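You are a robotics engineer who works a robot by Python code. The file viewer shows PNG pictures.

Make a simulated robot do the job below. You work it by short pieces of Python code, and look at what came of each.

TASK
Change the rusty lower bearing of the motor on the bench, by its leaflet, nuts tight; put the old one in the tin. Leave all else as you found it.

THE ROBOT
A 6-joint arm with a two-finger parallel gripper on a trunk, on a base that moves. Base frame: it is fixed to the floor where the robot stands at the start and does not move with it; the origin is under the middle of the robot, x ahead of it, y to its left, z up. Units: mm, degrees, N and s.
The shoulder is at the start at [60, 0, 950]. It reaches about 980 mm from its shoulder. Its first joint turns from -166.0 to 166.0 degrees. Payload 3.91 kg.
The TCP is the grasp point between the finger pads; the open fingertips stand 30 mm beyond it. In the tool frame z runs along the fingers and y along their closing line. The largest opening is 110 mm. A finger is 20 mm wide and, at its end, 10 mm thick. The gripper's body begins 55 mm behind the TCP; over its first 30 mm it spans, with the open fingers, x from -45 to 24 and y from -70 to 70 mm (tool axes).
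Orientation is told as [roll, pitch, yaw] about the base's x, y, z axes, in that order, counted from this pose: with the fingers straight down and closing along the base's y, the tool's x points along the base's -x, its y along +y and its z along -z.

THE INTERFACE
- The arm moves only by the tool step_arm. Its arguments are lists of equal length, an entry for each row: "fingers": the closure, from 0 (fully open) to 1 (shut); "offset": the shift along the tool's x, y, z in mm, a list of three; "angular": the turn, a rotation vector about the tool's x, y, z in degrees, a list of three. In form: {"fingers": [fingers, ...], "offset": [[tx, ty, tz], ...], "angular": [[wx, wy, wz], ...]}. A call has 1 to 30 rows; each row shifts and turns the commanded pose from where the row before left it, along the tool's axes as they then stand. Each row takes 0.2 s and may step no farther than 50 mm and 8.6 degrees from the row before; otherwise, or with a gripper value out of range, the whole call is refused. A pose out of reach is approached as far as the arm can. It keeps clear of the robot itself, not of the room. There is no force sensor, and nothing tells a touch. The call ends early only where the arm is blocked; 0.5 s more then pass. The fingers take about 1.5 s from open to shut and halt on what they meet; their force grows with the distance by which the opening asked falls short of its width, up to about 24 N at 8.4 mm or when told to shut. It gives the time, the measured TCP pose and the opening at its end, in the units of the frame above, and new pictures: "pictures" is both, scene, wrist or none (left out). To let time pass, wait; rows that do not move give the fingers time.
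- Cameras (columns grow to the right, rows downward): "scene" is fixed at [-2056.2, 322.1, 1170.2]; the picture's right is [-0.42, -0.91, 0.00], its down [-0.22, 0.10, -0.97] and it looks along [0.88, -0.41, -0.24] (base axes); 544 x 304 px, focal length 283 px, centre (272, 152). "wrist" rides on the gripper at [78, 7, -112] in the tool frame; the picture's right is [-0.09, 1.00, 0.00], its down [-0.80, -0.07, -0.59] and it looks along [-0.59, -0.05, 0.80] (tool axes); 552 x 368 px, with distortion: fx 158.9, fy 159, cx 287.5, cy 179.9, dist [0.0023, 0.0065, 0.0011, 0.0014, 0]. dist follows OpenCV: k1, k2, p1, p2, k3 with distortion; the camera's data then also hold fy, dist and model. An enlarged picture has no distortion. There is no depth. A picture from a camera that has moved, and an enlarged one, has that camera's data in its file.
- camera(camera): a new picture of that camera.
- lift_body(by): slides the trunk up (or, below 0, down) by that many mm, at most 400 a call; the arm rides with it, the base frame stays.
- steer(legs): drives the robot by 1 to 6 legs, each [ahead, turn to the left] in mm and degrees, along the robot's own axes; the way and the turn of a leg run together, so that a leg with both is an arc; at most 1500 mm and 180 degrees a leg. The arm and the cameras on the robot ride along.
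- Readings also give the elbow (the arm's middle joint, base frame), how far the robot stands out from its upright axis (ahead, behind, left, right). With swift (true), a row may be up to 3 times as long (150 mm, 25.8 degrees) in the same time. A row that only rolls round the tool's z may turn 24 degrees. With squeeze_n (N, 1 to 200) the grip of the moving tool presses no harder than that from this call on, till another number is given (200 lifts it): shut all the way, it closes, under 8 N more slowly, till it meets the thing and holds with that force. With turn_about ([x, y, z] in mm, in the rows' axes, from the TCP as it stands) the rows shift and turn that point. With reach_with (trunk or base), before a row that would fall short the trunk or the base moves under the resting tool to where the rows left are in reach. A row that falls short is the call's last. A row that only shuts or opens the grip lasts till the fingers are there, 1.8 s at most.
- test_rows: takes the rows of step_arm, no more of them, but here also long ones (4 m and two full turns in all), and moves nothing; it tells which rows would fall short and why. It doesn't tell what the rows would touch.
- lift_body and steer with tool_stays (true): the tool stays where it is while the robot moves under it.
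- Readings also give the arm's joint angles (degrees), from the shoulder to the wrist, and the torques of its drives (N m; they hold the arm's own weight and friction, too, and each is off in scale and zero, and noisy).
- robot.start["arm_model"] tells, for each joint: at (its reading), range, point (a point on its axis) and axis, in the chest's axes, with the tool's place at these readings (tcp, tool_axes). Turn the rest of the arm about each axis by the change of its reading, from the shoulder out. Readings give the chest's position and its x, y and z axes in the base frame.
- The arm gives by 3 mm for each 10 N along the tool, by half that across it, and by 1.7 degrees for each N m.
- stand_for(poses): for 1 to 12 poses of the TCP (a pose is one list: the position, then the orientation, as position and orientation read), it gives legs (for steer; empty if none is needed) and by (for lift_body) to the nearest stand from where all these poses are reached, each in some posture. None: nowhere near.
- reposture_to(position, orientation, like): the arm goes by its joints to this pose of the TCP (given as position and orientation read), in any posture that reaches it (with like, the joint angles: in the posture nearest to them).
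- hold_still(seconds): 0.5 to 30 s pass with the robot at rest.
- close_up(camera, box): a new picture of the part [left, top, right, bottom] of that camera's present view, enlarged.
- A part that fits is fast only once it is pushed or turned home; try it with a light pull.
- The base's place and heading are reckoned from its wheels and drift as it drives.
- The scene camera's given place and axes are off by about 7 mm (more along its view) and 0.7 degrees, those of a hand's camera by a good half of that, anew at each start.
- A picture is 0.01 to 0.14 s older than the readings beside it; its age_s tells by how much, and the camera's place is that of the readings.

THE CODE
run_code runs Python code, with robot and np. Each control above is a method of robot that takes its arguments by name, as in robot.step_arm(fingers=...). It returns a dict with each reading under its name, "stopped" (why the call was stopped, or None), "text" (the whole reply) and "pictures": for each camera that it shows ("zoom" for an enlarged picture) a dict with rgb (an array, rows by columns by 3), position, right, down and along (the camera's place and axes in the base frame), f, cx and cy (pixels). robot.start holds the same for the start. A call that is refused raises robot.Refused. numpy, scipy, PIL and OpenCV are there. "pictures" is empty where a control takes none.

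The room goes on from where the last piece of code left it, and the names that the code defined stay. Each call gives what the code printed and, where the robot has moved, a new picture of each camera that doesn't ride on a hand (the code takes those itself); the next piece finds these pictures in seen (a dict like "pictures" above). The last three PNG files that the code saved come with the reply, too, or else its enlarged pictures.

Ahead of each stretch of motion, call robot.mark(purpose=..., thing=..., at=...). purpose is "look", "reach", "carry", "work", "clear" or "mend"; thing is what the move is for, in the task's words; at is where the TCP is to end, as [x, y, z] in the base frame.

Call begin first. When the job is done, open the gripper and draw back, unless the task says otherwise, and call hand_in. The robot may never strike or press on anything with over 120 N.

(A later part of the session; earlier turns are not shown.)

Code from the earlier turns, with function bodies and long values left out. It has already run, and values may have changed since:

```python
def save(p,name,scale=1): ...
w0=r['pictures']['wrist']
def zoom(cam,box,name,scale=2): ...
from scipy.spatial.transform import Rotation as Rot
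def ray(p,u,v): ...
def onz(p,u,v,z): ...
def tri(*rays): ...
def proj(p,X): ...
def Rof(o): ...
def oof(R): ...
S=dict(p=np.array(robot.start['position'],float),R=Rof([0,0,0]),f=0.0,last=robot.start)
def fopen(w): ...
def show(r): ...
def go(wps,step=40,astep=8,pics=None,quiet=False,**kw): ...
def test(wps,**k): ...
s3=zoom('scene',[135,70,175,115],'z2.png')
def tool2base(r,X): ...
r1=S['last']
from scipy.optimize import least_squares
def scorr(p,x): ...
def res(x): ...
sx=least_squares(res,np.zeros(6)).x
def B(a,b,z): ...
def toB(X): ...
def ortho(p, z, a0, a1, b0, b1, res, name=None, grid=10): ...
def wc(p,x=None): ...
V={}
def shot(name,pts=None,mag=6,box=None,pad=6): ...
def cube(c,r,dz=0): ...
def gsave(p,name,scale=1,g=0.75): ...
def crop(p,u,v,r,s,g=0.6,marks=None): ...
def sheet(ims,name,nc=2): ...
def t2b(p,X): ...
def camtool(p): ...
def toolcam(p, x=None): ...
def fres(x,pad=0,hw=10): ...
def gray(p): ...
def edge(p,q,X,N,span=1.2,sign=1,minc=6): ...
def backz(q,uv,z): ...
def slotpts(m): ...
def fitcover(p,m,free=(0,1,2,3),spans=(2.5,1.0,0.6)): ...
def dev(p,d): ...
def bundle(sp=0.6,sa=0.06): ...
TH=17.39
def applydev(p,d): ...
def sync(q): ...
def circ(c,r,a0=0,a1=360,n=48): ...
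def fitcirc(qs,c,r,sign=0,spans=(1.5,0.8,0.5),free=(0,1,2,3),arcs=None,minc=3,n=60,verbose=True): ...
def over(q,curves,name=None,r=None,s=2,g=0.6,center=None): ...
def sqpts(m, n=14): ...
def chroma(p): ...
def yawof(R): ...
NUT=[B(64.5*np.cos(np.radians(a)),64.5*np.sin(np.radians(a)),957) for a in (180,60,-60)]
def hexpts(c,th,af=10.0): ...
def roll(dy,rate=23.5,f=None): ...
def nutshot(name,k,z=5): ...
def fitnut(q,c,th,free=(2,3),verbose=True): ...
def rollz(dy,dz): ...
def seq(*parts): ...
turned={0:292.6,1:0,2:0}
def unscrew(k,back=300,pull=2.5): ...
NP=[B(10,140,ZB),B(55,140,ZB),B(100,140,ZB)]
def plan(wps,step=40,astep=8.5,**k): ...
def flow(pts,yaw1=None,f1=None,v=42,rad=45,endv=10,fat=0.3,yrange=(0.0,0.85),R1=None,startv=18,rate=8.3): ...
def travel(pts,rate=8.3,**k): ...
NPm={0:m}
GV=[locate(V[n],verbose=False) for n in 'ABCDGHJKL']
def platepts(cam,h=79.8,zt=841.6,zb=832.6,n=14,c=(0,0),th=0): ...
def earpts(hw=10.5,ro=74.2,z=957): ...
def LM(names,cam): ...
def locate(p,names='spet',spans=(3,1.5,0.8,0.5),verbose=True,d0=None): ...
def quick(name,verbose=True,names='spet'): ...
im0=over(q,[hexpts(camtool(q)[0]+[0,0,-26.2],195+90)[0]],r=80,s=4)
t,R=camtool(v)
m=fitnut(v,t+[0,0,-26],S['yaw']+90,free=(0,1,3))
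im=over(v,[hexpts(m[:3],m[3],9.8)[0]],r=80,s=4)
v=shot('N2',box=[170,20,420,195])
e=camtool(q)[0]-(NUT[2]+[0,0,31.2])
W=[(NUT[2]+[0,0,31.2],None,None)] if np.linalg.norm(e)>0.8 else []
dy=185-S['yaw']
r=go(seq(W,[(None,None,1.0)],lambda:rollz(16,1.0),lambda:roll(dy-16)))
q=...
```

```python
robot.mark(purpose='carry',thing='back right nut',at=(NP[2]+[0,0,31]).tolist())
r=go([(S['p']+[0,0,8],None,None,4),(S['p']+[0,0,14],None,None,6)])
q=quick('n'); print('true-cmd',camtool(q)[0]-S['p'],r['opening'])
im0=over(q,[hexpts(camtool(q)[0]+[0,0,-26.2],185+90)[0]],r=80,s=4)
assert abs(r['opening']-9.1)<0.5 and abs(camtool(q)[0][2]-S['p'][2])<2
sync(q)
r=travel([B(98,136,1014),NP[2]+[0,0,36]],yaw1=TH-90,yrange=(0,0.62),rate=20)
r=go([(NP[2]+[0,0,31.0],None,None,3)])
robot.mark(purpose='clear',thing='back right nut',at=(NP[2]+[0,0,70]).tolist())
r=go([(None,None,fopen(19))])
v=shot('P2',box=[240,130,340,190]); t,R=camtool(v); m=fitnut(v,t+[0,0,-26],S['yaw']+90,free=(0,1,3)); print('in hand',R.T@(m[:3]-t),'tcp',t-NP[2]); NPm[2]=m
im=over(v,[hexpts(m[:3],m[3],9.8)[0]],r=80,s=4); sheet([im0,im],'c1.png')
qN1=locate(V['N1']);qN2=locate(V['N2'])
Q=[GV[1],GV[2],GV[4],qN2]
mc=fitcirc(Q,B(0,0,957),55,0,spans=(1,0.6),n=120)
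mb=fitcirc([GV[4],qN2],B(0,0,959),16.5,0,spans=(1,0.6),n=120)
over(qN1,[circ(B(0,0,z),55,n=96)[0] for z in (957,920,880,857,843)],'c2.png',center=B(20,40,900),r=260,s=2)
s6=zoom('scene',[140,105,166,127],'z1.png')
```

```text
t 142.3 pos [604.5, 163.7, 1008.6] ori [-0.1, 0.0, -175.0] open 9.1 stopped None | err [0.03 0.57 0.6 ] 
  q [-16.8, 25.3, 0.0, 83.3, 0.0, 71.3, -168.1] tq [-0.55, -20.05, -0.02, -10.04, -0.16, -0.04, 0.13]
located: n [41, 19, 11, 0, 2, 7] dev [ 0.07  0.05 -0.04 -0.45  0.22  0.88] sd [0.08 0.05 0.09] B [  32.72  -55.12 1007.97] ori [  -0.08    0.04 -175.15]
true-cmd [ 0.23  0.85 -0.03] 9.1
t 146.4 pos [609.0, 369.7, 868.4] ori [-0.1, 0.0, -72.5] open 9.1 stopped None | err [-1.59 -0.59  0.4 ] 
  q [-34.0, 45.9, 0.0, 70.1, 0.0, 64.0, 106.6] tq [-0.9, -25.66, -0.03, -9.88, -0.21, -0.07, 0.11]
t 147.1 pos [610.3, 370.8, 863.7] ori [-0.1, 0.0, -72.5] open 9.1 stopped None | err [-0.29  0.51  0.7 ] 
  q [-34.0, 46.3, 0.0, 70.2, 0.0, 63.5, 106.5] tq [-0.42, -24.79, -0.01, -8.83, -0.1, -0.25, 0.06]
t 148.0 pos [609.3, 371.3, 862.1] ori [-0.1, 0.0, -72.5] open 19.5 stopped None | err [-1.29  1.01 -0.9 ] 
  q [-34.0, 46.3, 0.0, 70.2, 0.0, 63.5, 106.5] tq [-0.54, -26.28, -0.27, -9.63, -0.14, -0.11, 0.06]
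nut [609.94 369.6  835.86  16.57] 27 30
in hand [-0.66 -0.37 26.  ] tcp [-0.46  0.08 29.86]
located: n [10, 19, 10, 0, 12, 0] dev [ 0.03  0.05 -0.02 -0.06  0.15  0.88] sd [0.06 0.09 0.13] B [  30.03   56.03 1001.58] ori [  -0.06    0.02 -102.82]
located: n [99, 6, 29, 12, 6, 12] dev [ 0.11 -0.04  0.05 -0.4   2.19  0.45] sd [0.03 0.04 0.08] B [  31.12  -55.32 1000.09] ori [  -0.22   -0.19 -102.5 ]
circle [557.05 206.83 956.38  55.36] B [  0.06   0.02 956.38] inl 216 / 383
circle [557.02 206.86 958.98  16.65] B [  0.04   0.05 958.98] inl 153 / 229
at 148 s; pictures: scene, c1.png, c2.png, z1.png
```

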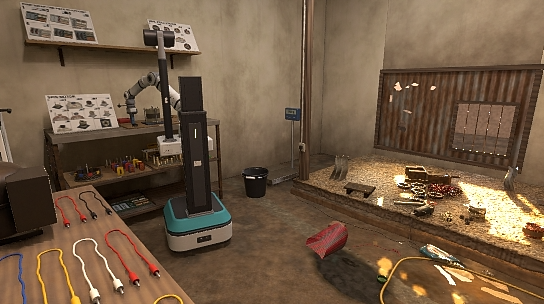

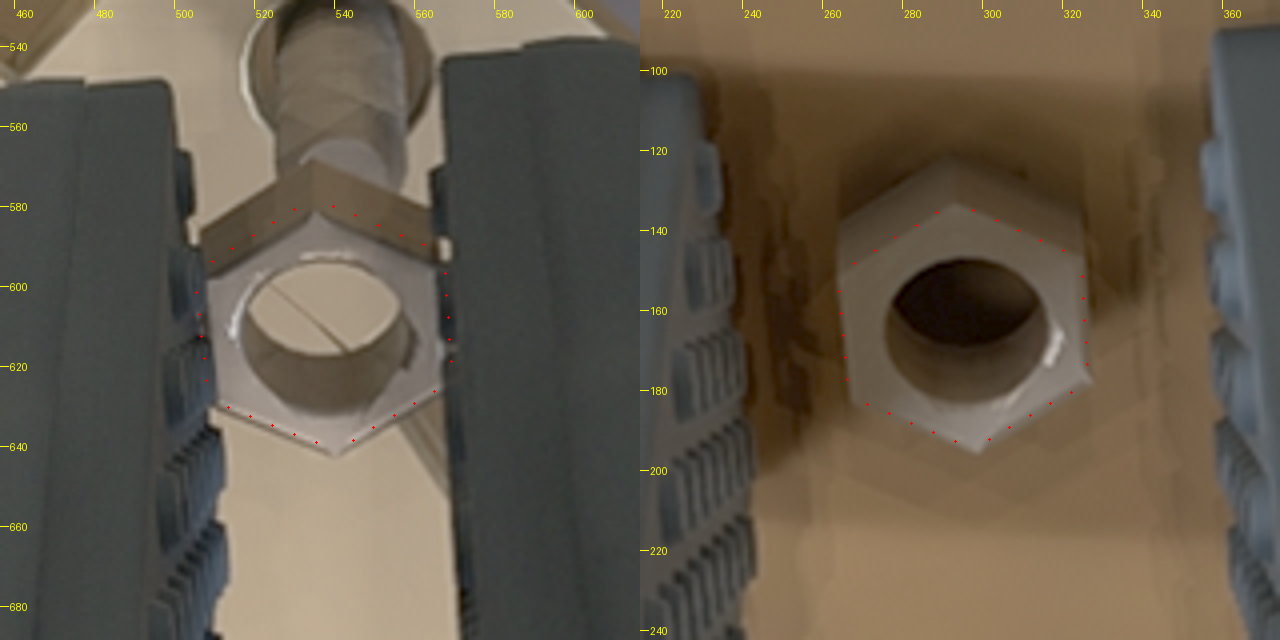

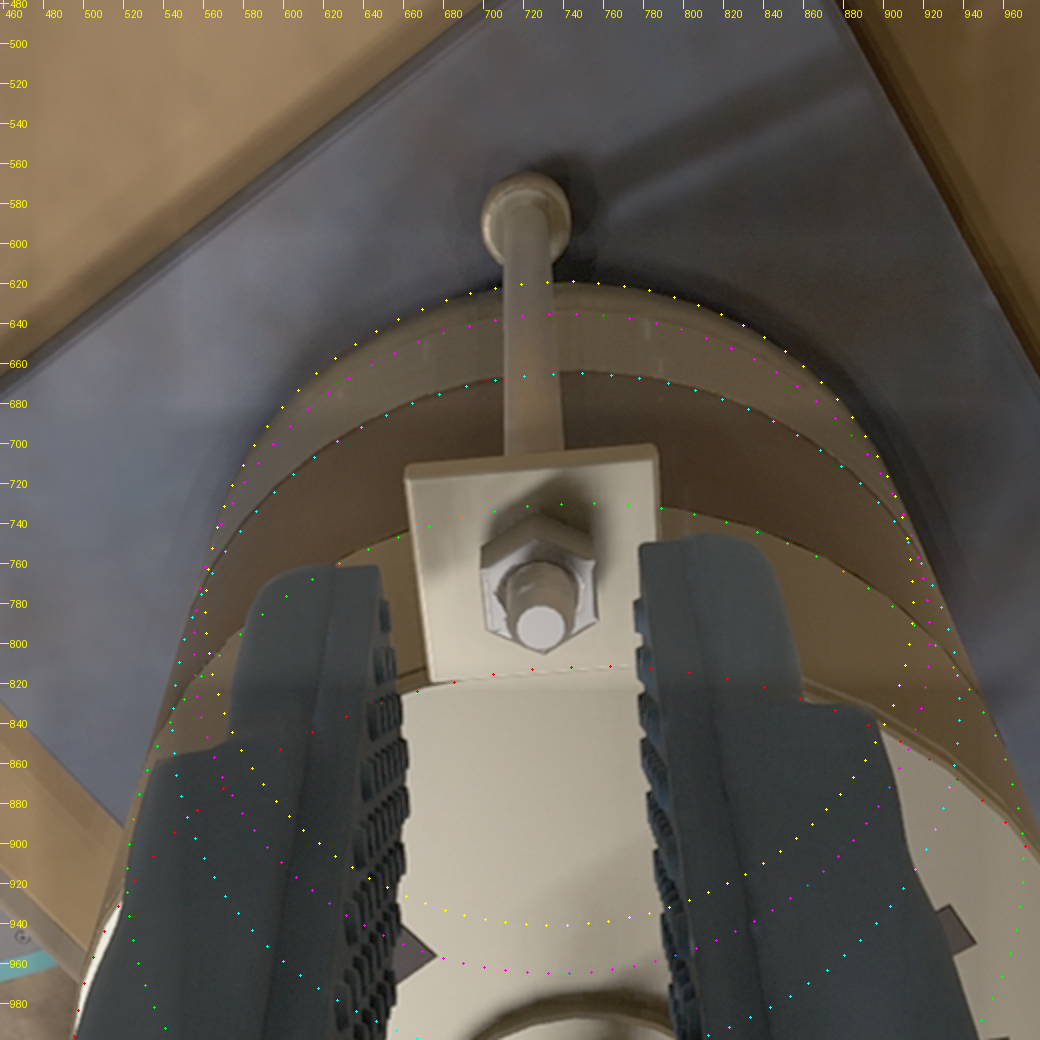

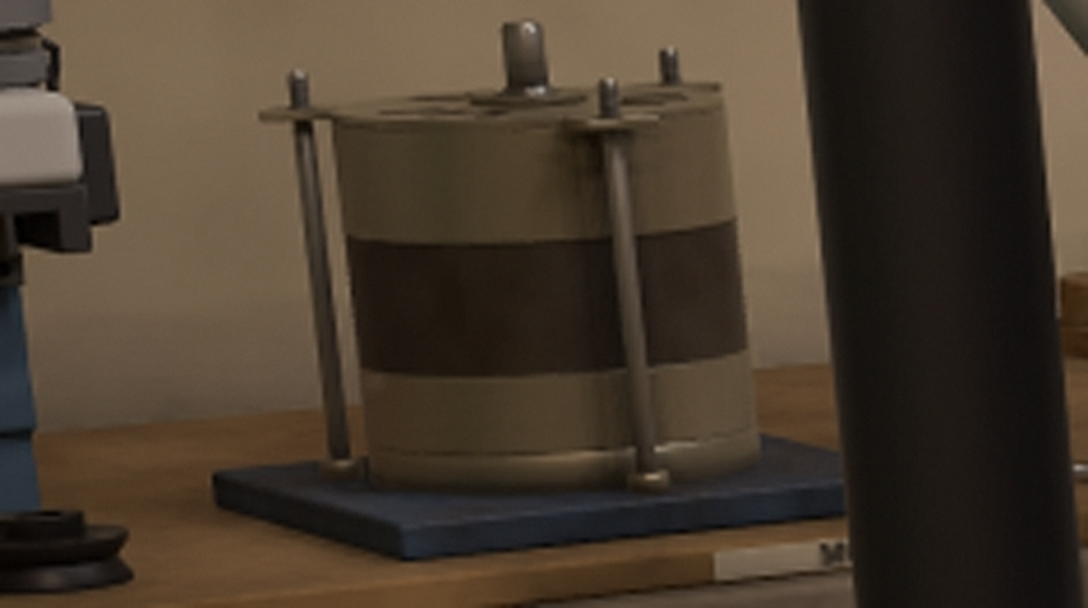

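```python
P3=[NUT[0]+[0,0,10.7],NUT[1]+[0,0,10.7],NUT[2]+[0,0,10.7],B(0,0,981.5),B(-80,80,832),B(80,80,832)]
P2=np.array([(610,80),(298,71),(669,48),(524,22),(404,559),(215,503)])/2
def res(x): return np.r_[(proj(scorr(s6,x),P3)-P2).ravel(),(proj(scorr(s3,x),tool2base(r1,[[0,60,30],[0,-60,30]])+[0.76,-0.47,0.08])-obs_s3).ravel(),x[:3]/0.7,x[3:]/7]
obs_s3=np.array([[389,311],[587,305]])/2
s=least_squares(res,sx); sx=s.x; print(sx,s.fun)
s7=zoom('scene',[160,112,184,126],'z1.png'); s8=zoom('scene',[112,114,140,130],'z2.png')
print(s7['f'],s8['f'])
```

```text
[ 0.26  0.01 -0.35 -2.25  2.55  2.59] [-1.12 -0.84  1.45 -0.49 -0.29 -0.15 -0.99 -1.22 -0.32  0.86  0.07  1.4
  2.03  0.33  0.4   0.56  0.37  0.02 -0.5  -0.32  0.36  0.37]
4529.5 4529.5
at 148 s; pictures: z1.png, z2.png
```

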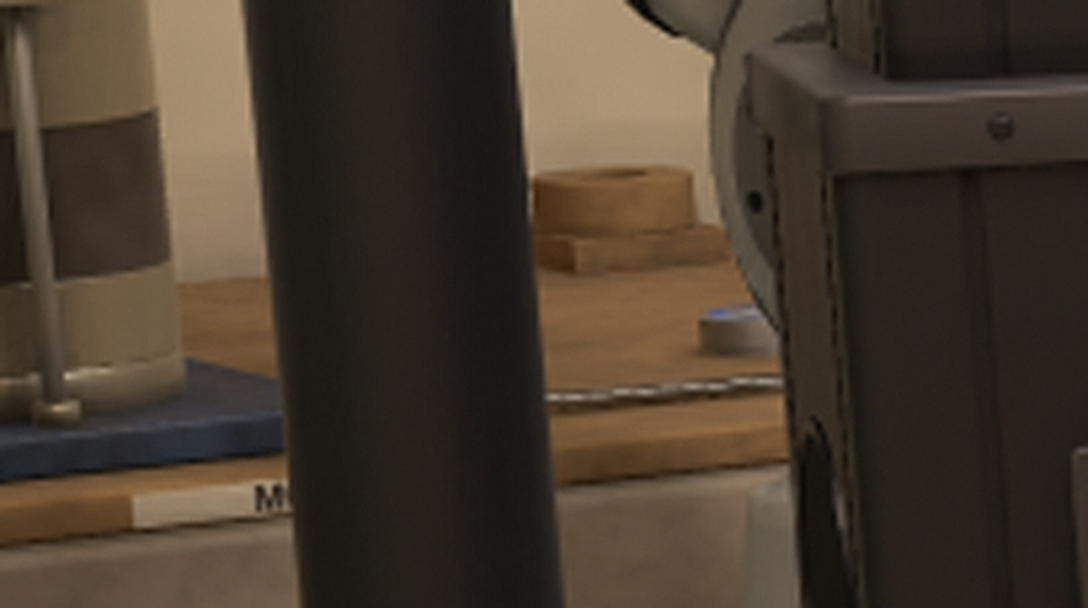

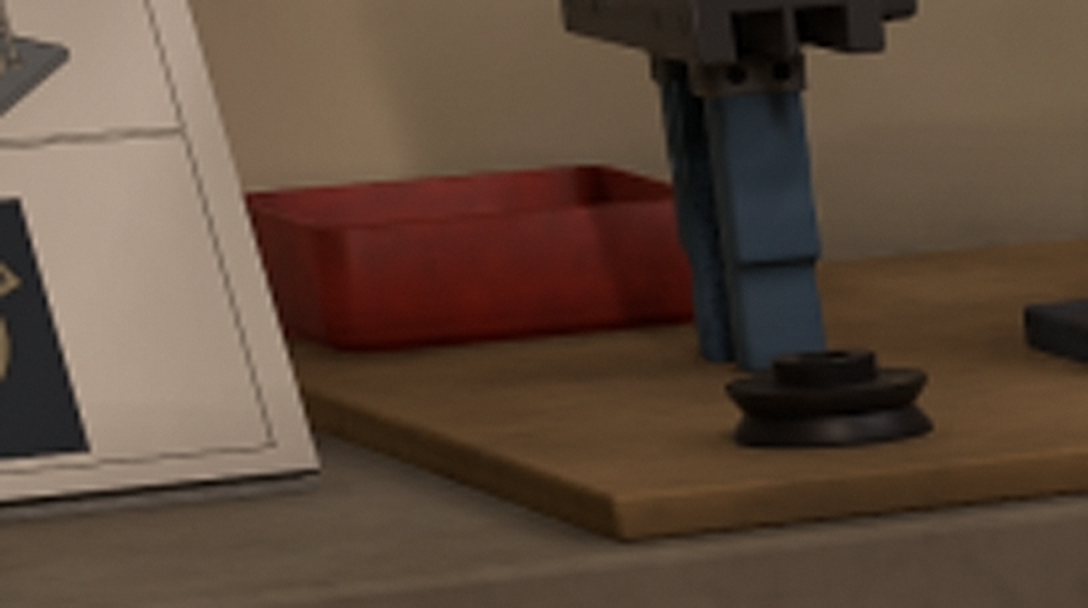

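```python
c7=scorr(s7,sx); c8=scorr(s8,sx)
for n,(p,u,v,z) in dict(standcorner=(c7,577,274,832),bear=(c7,752,356,832),tinNL=(c8,335,349,832),pulley=(c8,833,446,832),boardNL=(c8,618,498,832)).items(): print(n,toB(onz(p,u/2,v/2,z)))
for z in(855,858,861,864): print(z,toB(onz(c7,612/2,174/2,z)))
qA=locate(V['A'],verbose=False)
ortho(wc(qA),832,-120,320,-350,260,0.6,'o1.png',50)
for z in (960,1000,1060):
    for a,b in((250,-260),):
        print(B(a,b,z)); test([(B(a,b,z),[0,0,0],None)])
print(robot.stand_for(poses=[[*B(250,-260,z),0,0,0] for z in(960,1060)]+[[*B(0,0,1120),0,0,0],[*B(-46,168,862),0,0,0]])['text'])
```

```text
standcorner [ 239.04 -274.82  832.  ]
bear [  19.1  -228.94  832.  ]
tinNL [204.66 217.07 832.  ]
pulley [-71.28 177.46 832.  ]
boardNL [-122.09  242.66  832.  ]
855 [ 295.42 -313.35  855.  ]
858 [ 269.4  -301.95  858.  ]
861 [ 243.38 -290.55  861.  ]
864 [ 217.36 -279.15  864.  ]
[873.28  33.4  960.  ]
would fall short: row 7, 8, 9 (row 7: the arm is stretched; short by 28.0 mm and 5.0 degrees; no clear posture reaches the last pose from here; it does with the base 100.0 mm ahead and 0.0 to the left and the trunk moved by 150.0; with reach_with the robot looks for a place from which the rows are in reach)
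[ 873.28   33.4  1000.  ]
would fall short: row 7, 8, 9 (row 7: the arm is stretched; short by 45.0 mm and 7.0 degrees; no clear posture reaches the last pose from here; it does with the base 200.0 mm ahead and 0.0 to the left; with reach_with the robot looks for a place from which the rows are in reach)
[ 873.28   33.4  1060.  ]
would fall short: row 6, 7, 8, 9 (row 6: the arm is stretched; short by 12.0 mm and 2.0 degrees; no clear posture reaches the last pose from here; it does with the base 200.0 mm ahead and 0.0 to the left; with reach_with the robot looks for a place from which the rows are in reach)
legs: [[0.0, -18.4], [237.2, 0.0], [0.0, 33.4]]
by: 200.0
at 148 s; pictures: scene, o1.png
```

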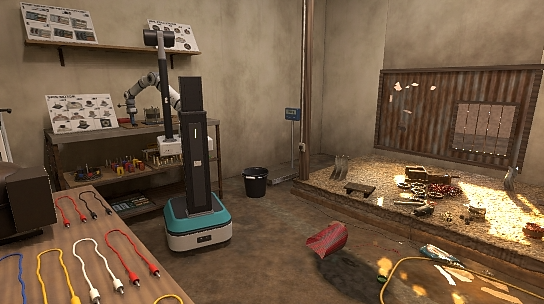

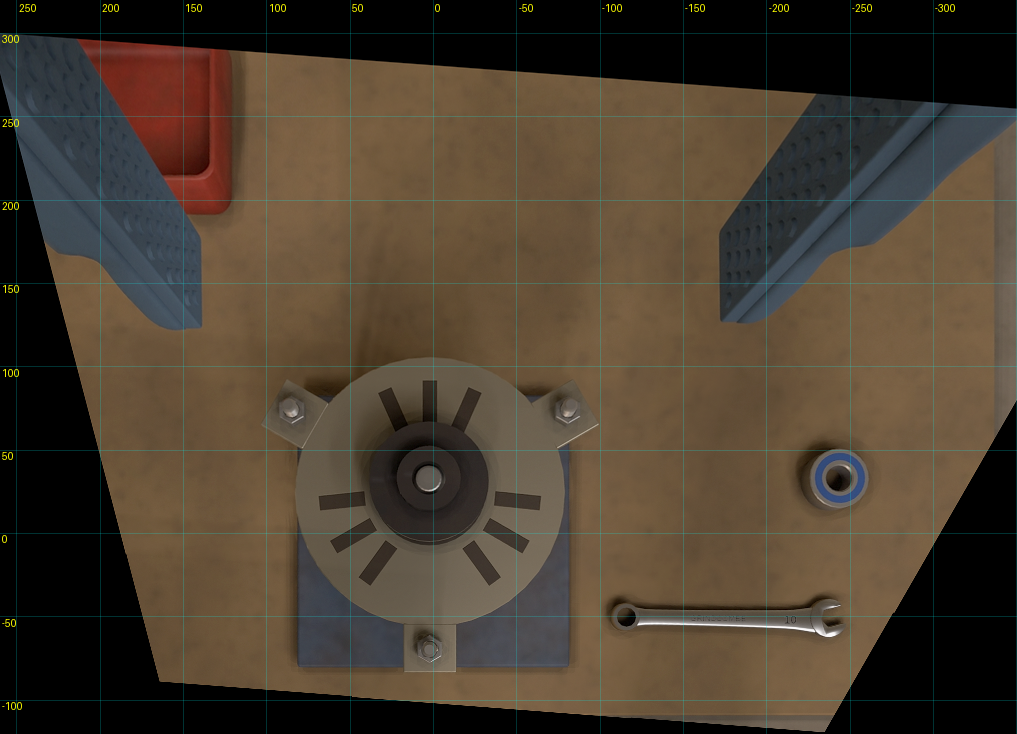

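```python
w0c=wc(w0)
print('top edge',toB(onz(w0c,600/2,315/2,822)),toB(onz(w0c,165/2,478/2,822)))
for n,(u,v) in dict(footR=(400,286),footL=(762,124)).items(): print(n,toB(onz(w0c,u/2,v/2,0)))
for z in(100,150,200): print('low shelf',z,toB(onz(w0c,560/2,222/2,z)))
for z in(400,450,500): print('mid shelf',z,toB(onz(w0c,560/2,258/2,z)))
for z in(250,300,350): print('base',z,[onz(w0c,u/2,v/2,z)[:2] for u,v in((440,162),(525,145),(534,80))],toB(onz(w0c,515/2,154/2,z)))
print(S['last']['stands out'],S['last']['robot x, y, heading'],S['last']['chest position'],S['last']['trunk travel left (down, up)'])
sA=zoom('scene',[10,20,280,260],'z1.png'); cA=scorr(sA,sx)
print(proj(cA,[B(-122,650,822),B(-122,-520,822),B(-122,-520,0),B(-122,650,0),B(350,650,1500),B(150,650,1500),B(150,-520,1500),[260,260,0],[260,260,300],[-260,260,300]])*2)
```

```text
top edge [-135.01  182.7   822.  ] [-123.48 -562.36  822.  ]
footR [ -97.59 -578.28    0.  ]
footL [-92.89 704.31   0.  ]
low shelf 100 [-94.28  85.09 100.  ]
low shelf 150 [-104.19   91.76  150.  ]
low shelf 200 [-114.11   98.43  200.  ]
mid shelf 400 [-82.62  93.37 400.  ]
mid shelf 450 [-97.44 102.23 450.  ]
mid shelf 500 [-112.26  111.08  500.  ]
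base 250 [array([250.85,   4.82]), array([235.88, 209.54]), array([128.31, 248.3 ])] [-299.21   69.12  250.  ]
base 300 [array([248.34,  23.38]), array([234.23, 216.4 ]), array([132.8 , 252.95])] [-299.11   77.85  300.  ]
base 350 [array([245.83,  41.94]), array([232.57, 223.26]), array([137.3 , 257.59])] [-299.     86.57  350.  ]
[671.0, 260.0, 472.0, 263.0] [0.2, -0.2, -0.2] [0.8, -0.1, 949.4] [-375.0, 235.0]
[[162.31 294.31]
 [543.06 253.92]
 [553.88 458.04]
 [212.7  569.03]
 [ 95.27  43.39]
 [101.72  34.87]
 [495.28  68.48]
 [404.8  527.65]
 [395.4  441.84]
 [409.47 513.17]]
at 148 s; pictures: z1.png
```

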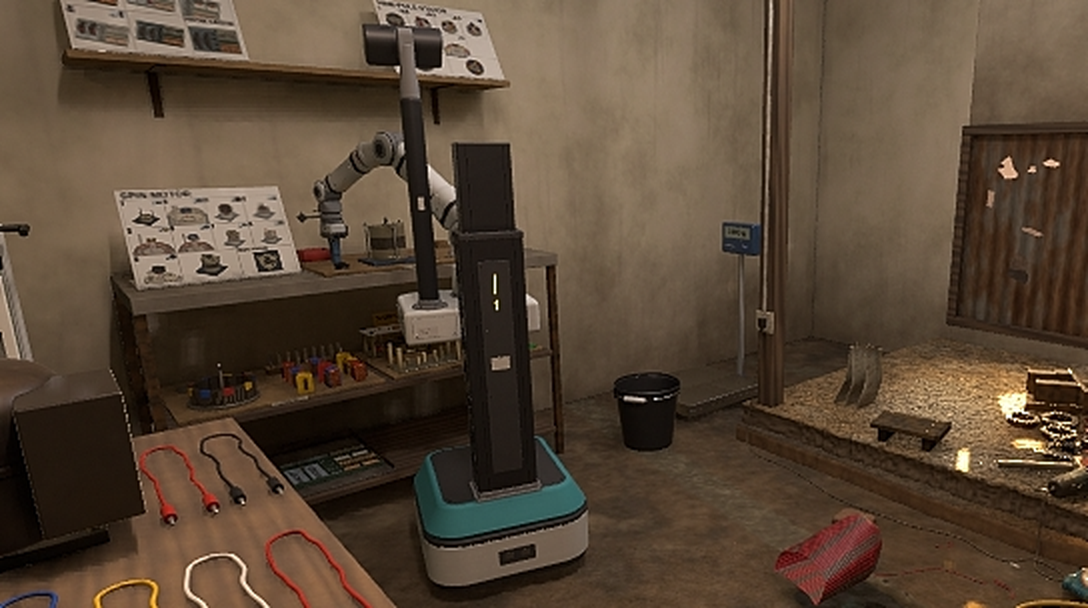

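```python
r=robot.lift_body(by=190); S['last']=r; S['p']=S['p']+[0,0,190]; show(r); print(r['trunk travel left (down, up)'])
def pol(r_,ang,z): return B(r_*np.cos(np.radians(ang)),r_*np.sin(np.radians(ang)),z)
GC=pol(25,-60,952)
robot.mark(purpose='reach',thing='cover of the motor',at=GC.tolist())
r=travel([GC+[0,0,85],GC+[0,0,44]],yaw1=TH-60,f1=0.0,fat=0.0,yrange=(0,0.7))
v=shot('CV',box=[150,20,430,195]); q=locate(v); gsave(v,'w1.png',0.7); print('true-cmd',camtool(q)[0]-S['p'])
```

```text
t 150.9 pos [610.8, 370.9, 1051.3] ori [-0.2, 0.0, -72.5] open 19.5 stopped None | err [ 0.21  0.61 -1.7 ] 
  q [-34.0, 46.4, 0.0, 70.0, 0.0, 63.6, 106.5] tq [-0.7, -26.64, 0.04, -9.75, -0.13, 0.04, 0.13]
[-565.0, 45.0]
t 153.1 pos [574.6, 190.0, 995.9] ori [0.1, 0.1, -42.6] open 109.7 stopped None | err [-0.8   0.13 -0.1 ] 
  q [-20.3, 35.8, 0.0, 100.4, 0.1, 43.8, 62.8] tq [-0.77, -22.05, -0.07, -8.1, -0.12, -0.06, 0.08]
located: n [99, 17, 26, 12, 6, 6] dev [ 0.02  0.1   0.01  0.22 -0.54  1.01] sd [0.03 0.03 0.05] B [ 12.25 -21.61 995.81] ori [  0.07   0.   -42.64]
true-cmd [-0.25 -0.03 -0.19]
at 153 s; pictures: scene, w1.png
```

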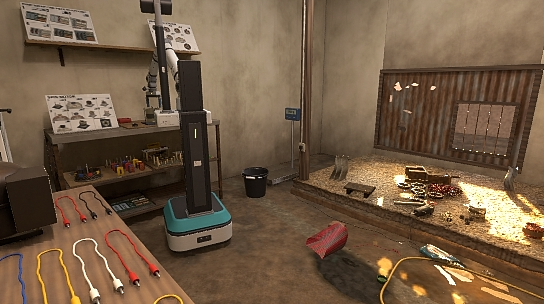

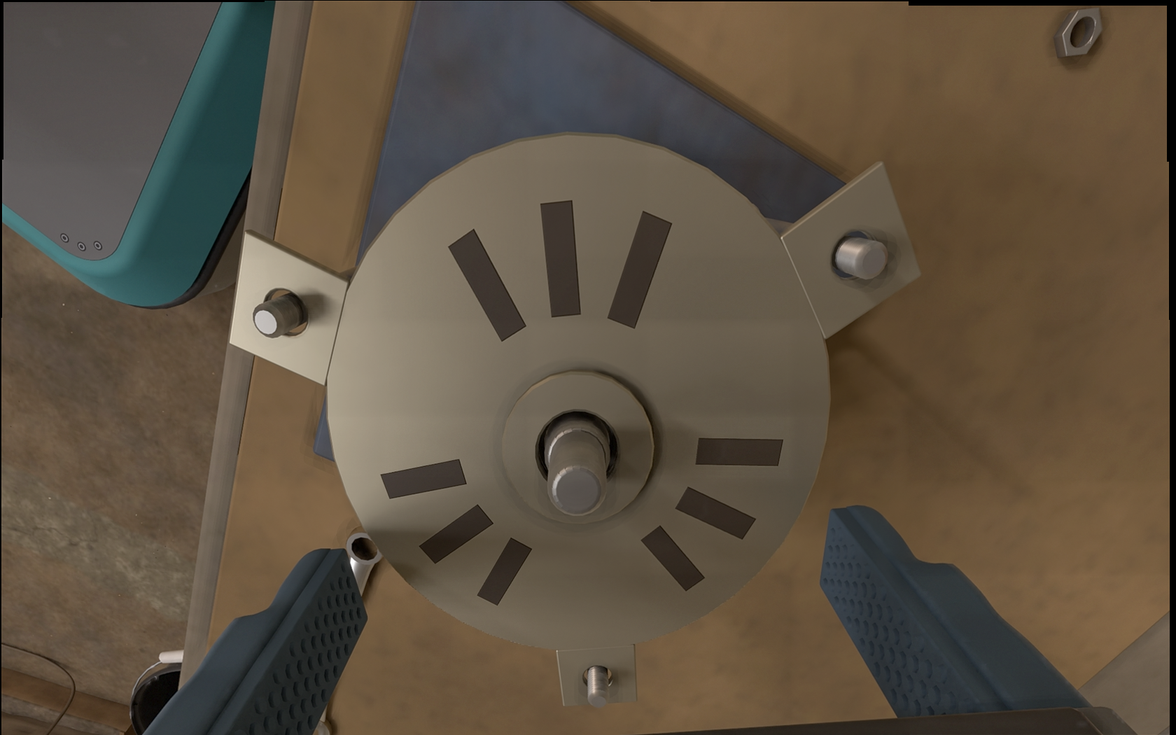

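```python
r=go([(GC+[0,0,29],None,None,8)])
assert abs(r['position'][2]-S['p'][2])<2.5
r=go([(GC+[0,0,0],None,None,10)])
v=shot('CV2',box=[130,20,450,195],mag=5); q=locate(v); print('true-cmd',camtool(q)[0]-S['p'])
r=go([(None,None,1.0)])
v=shot('CV3',box=[130,20,450,195],mag=5); q=locate(v); gsave(v,'w1.png',0.7); print('true-cmd',camtool(q)[0]-S['p']); qCV3=q
s6=zoom('scene',[136,100,170,127],'z1.png')
```

```text
t 153.8 pos [574.6, 189.9, 979.7] ori [0.1, 0.2, -42.6] open 109.7 stopped None | err [-0.8   0.03 -1.3 ] 
  q [-20.2, 37.3, 0.0, 100.6, 0.1, 42.0, 62.7] tq [-1.1, -21.81, 0.07, -8.17, -0.15, -0.16, 0.13]
t 154.8 pos [574.1, 190.5, 949.9] ori [0.1, 0.1, -42.6] open 109.7 stopped None | err [-1.3   0.63 -2.1 ] 
  q [-20.3, 40.1, 0.0, 101.1, 0.1, 38.7, 62.8] tq [-0.58, -22.62, 0.09, -6.89, -0.12, -0.08, 0.11]
located: n [99, 12, 23, 12, 7, 0] dev [ 0.01 -0.03 -0.11 -0.12  0.42  1.12] sd [0.02 0.02 0.03] B [ 12.39 -21.56 951.29] ori [  0.08   0.   -42.65]
true-cmd [-0.13  0.05 -0.71]
t 156.0 pos [576.1, 188.8, 949.9] ori [0.0, -0.1, -42.5] open 104.0 stopped None | err [ 0.7  -1.07 -2.1 ] 
  q [-20.2, 40.2, 0.0, 101.0, -0.1, 38.8, 62.8] tq [-2.45, -22.88, 0.15, -6.73, 0.76, 0.07, 0.27]
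located: n [99, 0, 24, 1, 4, 0] dev [-0.02  0.02  0.18  2.06 -0.43  0.82] sd [0.02 0.02 0.04] B [ 13.91 -24.05 951.13] ori [  0.    -0.08 -42.36]
true-cmd [ 2.06 -1.86 -0.87]
at 156 s; pictures: scene, w1.png, z1.png
```

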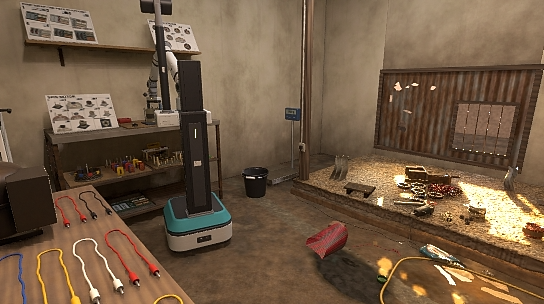

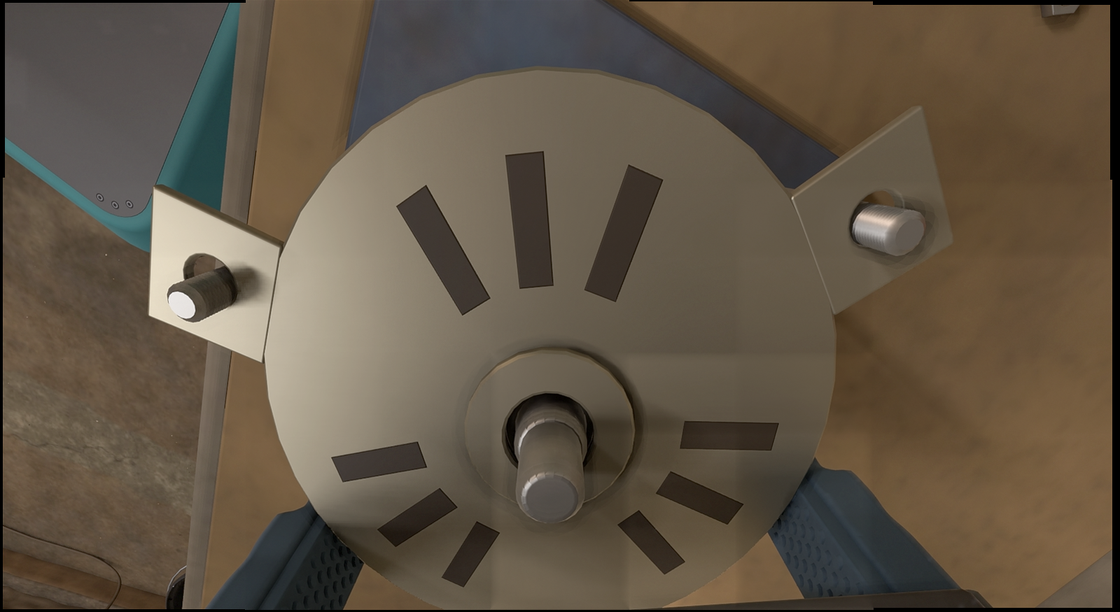

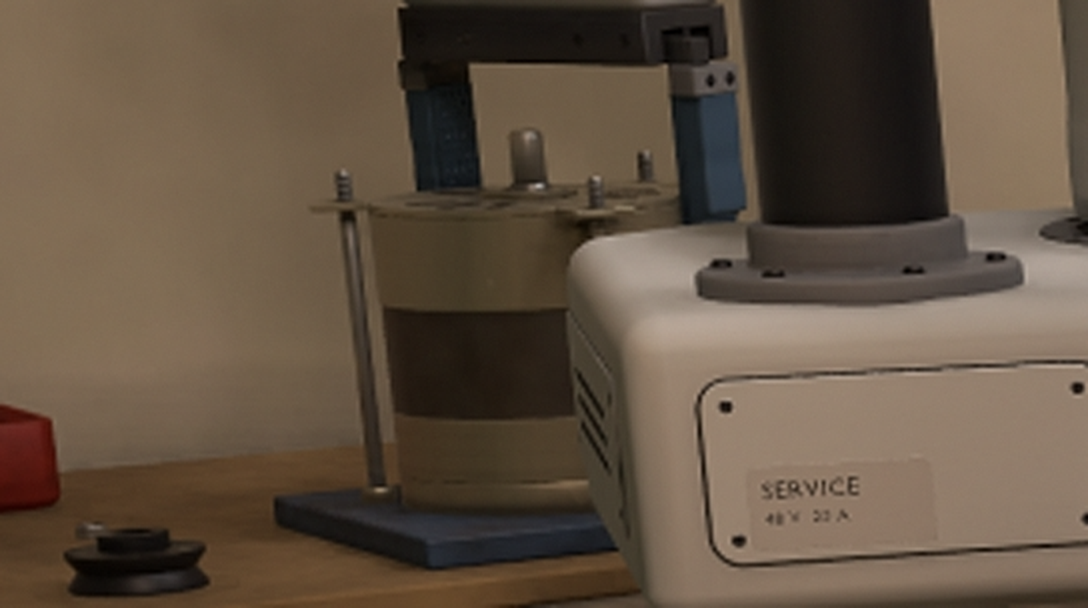

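```python
def coverinhand(v,c0=None,verbose=True):
    """pose of the cover in the tool frame from its slots (6 dof)"""
    raw=v.get('raw',v); tc=toolcam(raw); X0,N0=slotpts([0,0,0,0,45.65,3.0,24])
    x=np.array(CIH if c0 is None else c0,float)
    def pose(x): return Rot.from_rotvec([x[3],x[4],0],degrees=True).as_matrix()@np.diag([1.,-1,-1])@Rot.from_euler('z',x[5],degrees=True).as_matrix(),x[:3]
    for sp in(3,1.5,0.7,0.5):
        R,t=pose(x); uv,ok=edge(raw,tc,X0@R.T+t,N0@R.T,sp,1)
        def rs(x):
            R,t=pose(x); q={k:tc[k] for k in('f','cx','cy')}; q['position']=R.T@(tc['position']-t)
            for k in('right','down','along'): q[k]=R.T@tc[k]
            return ((backz(q,uv,0)-X0)*N0).sum(1)[ok]
        s=least_squares(rs,x,loss='cauchy',f_scale=0.1*sp+0.02); x=s.x
    if verbose: print('cover in hand',x,'n',(abs(s.fun)<0.12).sum())
    return x
CIH=coverinhand(V['CV3'],[27.8,0,-5.9,0,0,0])
G2=pol(27.6,-60,952)
robot.mark(purpose='work',thing='cover of the motor',at=(G2+[0,0,70]).tolist())
r=go([(G2+[0,0,1],None,None,1.5),(G2+[0,0,7],None,None,2)])
v=shot('CV4',box=[130,20,450,195],mag=5); CIH=coverinhand(v); gsave(v,'w1.png',0.7)
s6=zoom('scene',[136,100,170,127],'z1.png')
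```

```text
cover in hand [27.78  0.09 -5.92  0.03  0.1  -0.26] n 99
t 157.5 pos [578.7, 187.4, 954.6] ori [-0.1, -0.2, -42.4] open 101.5 stopped None | err [ 1.39 -0.71 -4.4 ] 
  q [-20.0, 39.8, 0.0, 100.7, -0.4, 39.5, 62.7] tq [-4.33, -26.37, -0.13, -8.47, 0.92, 0.54, 0.26]
cover in hand [30.94 -0.03 -4.99 -0.03 -0.01 -0.5 ] n 99
at 158 s; pictures: scene, w1.png, z1.png
```

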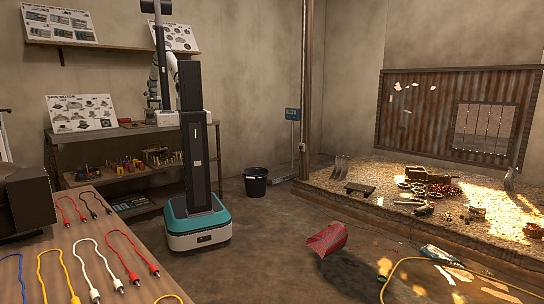

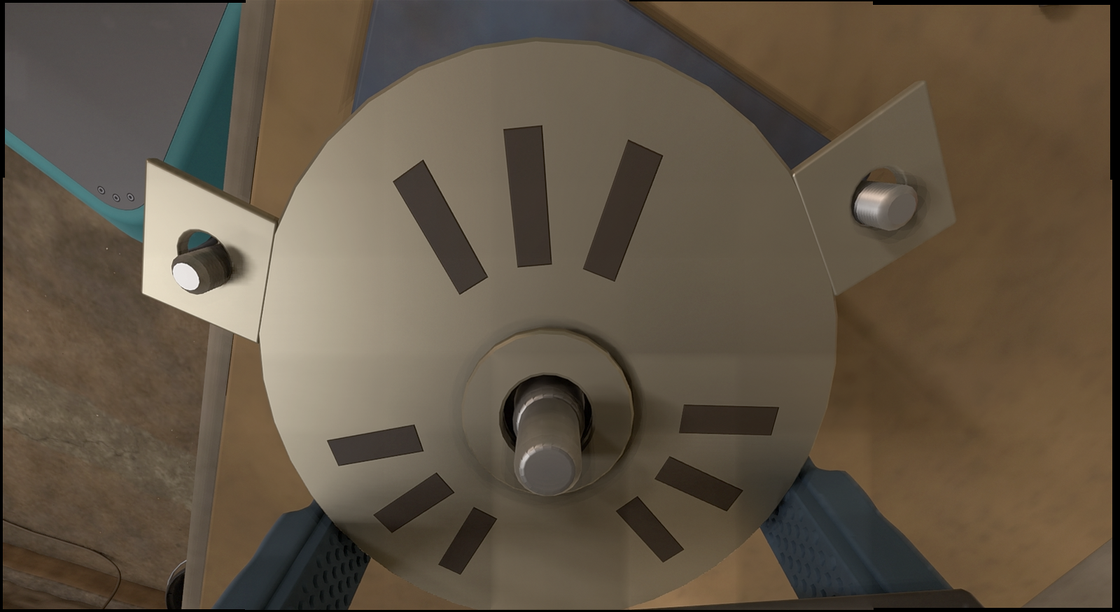

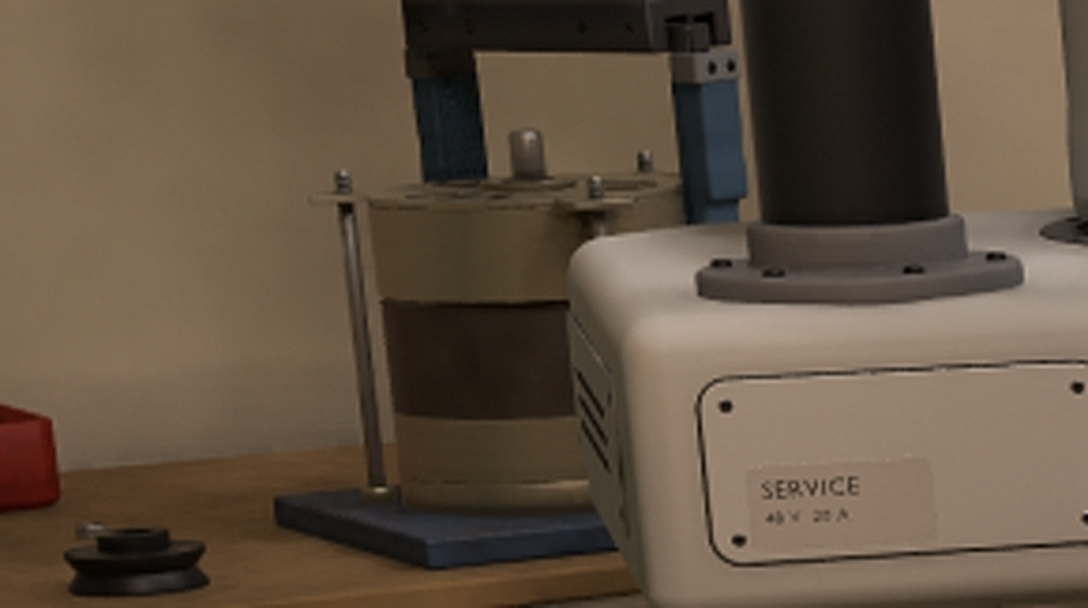

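```python
robot.mark(purpose='mend',thing='cover of the motor',at=pol(17,-60,952).tolist())
r=go([(G2+[0,0,0],None,None,3.5),(None,None,0.0)])
v=shot('CV5',box=[130,20,450,195],mag=5); CIH=coverinhand(v); q=locate(v,'pt'); print('true-cmd',camtool(q)[0]-S['p'])
t,R=camtool(q); print('cover at',toB(t+R@CIH[:3])); gsave(v,'w1.png',0.7)
```

```text
t 158.7 pos [576.3, 188.6, 952.2] ori [-0.1, -0.1, -42.8] open 109.9 stopped None | err [-1.01  0.49  0.2 ] 
  q [-20.0, 40.3, 0.0, 100.6, -0.2, 39.1, 63.0] tq [-0.81, -22.07, -0.05, -7.65, -0.1, 0.07, 0.18]
cover in hand [29.4  -0.08 -5.43 -0.1   0.16  0.06] n 99
located: n [8, 12, 7, 0] dev [-0.    0.04  0.    0.71 -0.1   1.32] sd [0.06 0.08 0.12] B [ 13.83 -24.56 951.59] ori [ -0.07  -0.17 -42.85]
true-cmd [ 0.23 -0.62 -0.41]
cover at [ -0.83   0.94 956.93]
at 159 s; pictures: scene, w1.png
```

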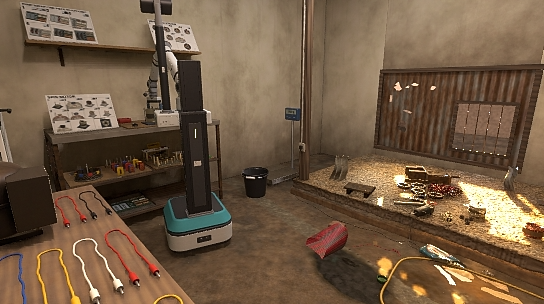

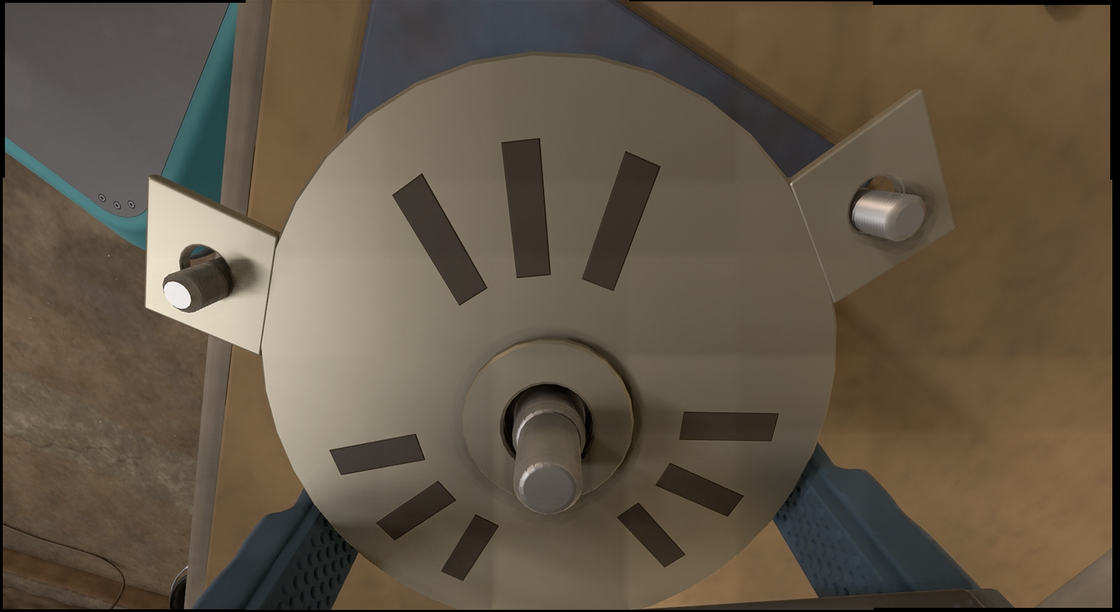

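```python
ex=S['R'][:,0].copy()
r=go([(S['p']+ex*11.4,None,None,3)])
v=shot('CV6',box=[130,20,450,195],mag=5); CIH=coverinhand(v,[18,0,-5.4,0,0,0]); q=locate(v,'pt'); print('true-cmd',camtool(q)[0]-S['p'])
t,R=camtool(q); print('cover at',toB(t+R@CIH[:3])); gsave(v,'w1.png',0.7)
```

```text
t 159.7 pos [569.2, 195.7, 951.5] ori [-0.1, -0.1, -42.8] open 109.9 stopped None | err [ 0.28 -0.13 -0.5 ] 
  q [-21.1, 39.9, 0.0, 101.5, -0.2, 38.6, 64.1] tq [-0.72, -22.78, -0.05, -7.13, -0.12, -0.14, 0.1]
cover in hand [18.98 -0.44 -6.02 -0.14  0.16  0.04] n 96
located: n [14, 12, 7, 0] dev [ 0.    0.08 -0.02  0.8  -0.16  1.49] sd [0.06 0.08 0.11] B [  8.97 -15.3  950.99] ori [ -0.14  -0.15 -42.84]
true-cmd [ 1.21 -0.95 -1.01]
cover at [ -0.83   0.98 956.96]
at 160 s; pictures: scene, w1.png
```

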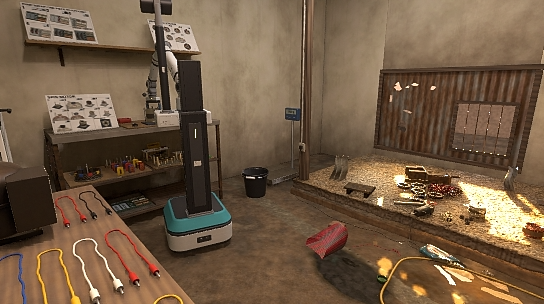

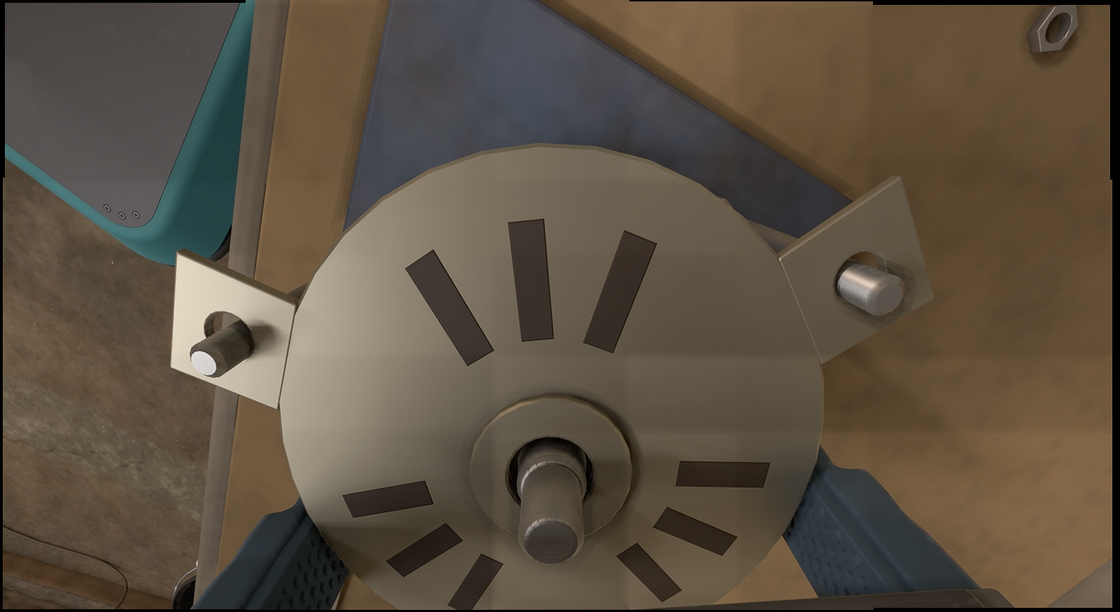

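```python
r=go([(S['p']+ex*1.3-S['R'][:,1]*0.2,None,None,3),(None,None,None),(None,None,1.0),(None,None,None),(None,None,None)])
v=shot('CV7',box=[130,20,450,195],mag=5); CIH=coverinhand(v,[18,0,-5.4,0,0,0]); q=locate(v,'pt'); print('true-cmd',camtool(q)[0]-S['p'])
t,R=camtool(q); print('cover at',toB(t+R@CIH[:3]))
```

```text
t 161.0 pos [569.2, 197.2, 949.8] ori [-0.1, -0.1, -42.7] open 109.6 stopped None | err [ 1.37  0.63 -2.2 ] 
  q [-21.2, 39.9, 0.0, 101.7, -0.2, 38.5, 64.1] tq [-1.96, -22.01, 0.03, -6.17, 0.49, -0.27, -0.07]
cover in hand [17.57 -0.45 -6.31 -0.1   0.17  0.05] n 94
located: n [15, 12, 7, 0] dev [-0.04  0.06 -0.01 -0.22 -0.11  0.59] sd [0.06 0.08 0.11] B [  8.39 -14.02 950.67] ori [ -0.07  -0.12 -42.76]
true-cmd [ 1.37 -0.64 -1.33]
cover at [ -0.74   1.01 956.95]
at 161 s; pictures: scene, 523_zoom.png, 524_zoom.png, 525_zoom.png
```

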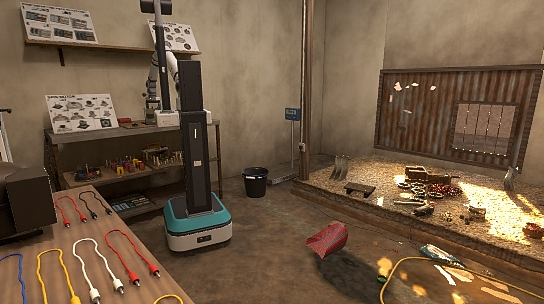

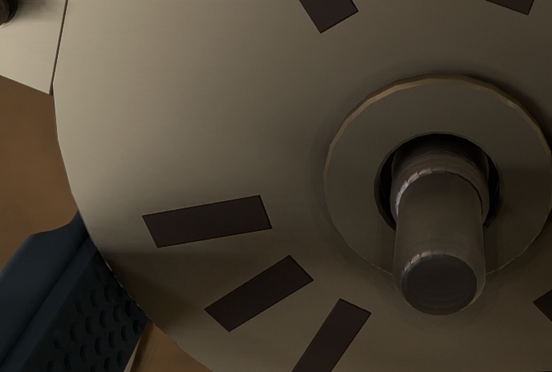

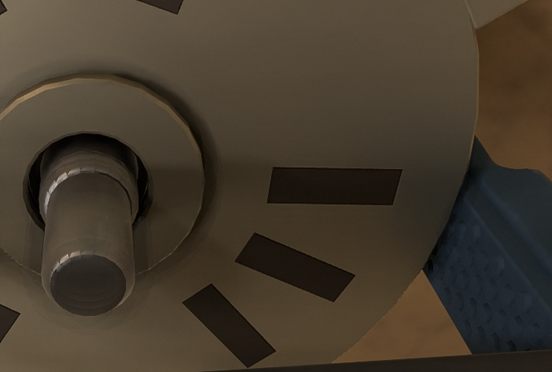

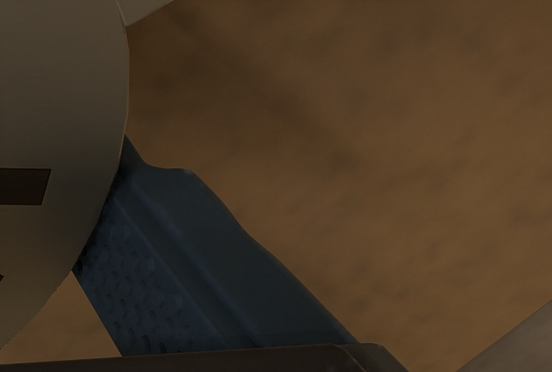

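```python
robot.mark(purpose='work',thing='cover of the motor',at=pol(17.6,-60,1020).tolist())
r=go([(S['p']-ex*2.0+[0,0,2],None,None,1.5),(S['p']-ex*2.0+[0,0,7],None,None,2.5)])
v=shot('CV8',box=[130,20,450,195],mag=5); CIH=coverinhand(v); q=locate(v,'pt'); print('true-cmd',camtool(q)[0]-S['p'])
t,R=camtool(q); print('cover at',toB(t+R@CIH[:3])); gsave(v,'w1.png',0.7)
s6=zoom('scene',[136,100,170,127],'z1.png')
```

```text
t 162.3 pos [571.4, 196.9, 956.9] ori [-0.1, -0.2, -42.7] open 109.6 stopped None | err [ 2.1   1.69 -2.1 ] 
  q [-21.1, 39.3, 0.0, 101.5, -0.4, 39.2, 64.2] tq [-0.24, -25.79, 0.1, -9.26, -0.07, 0.0, 0.06]
cover in hand [18.04 -0.35 -6.3  -0.05  0.19  0.55] n 95
located: n [16, 12, 8, 0] dev [ 0.04  0.05 -0.01  0.34  0.42  0.7 ] sd [0.06 0.08 0.12] B [  9.43 -14.92 956.62] ori [ -0.14  -0.31 -42.72]
true-cmd [ 1.15  0.17 -2.38]
cover at [  0.13   0.58 962.83]
at 162 s; pictures: scene, w1.png, z1.png
```

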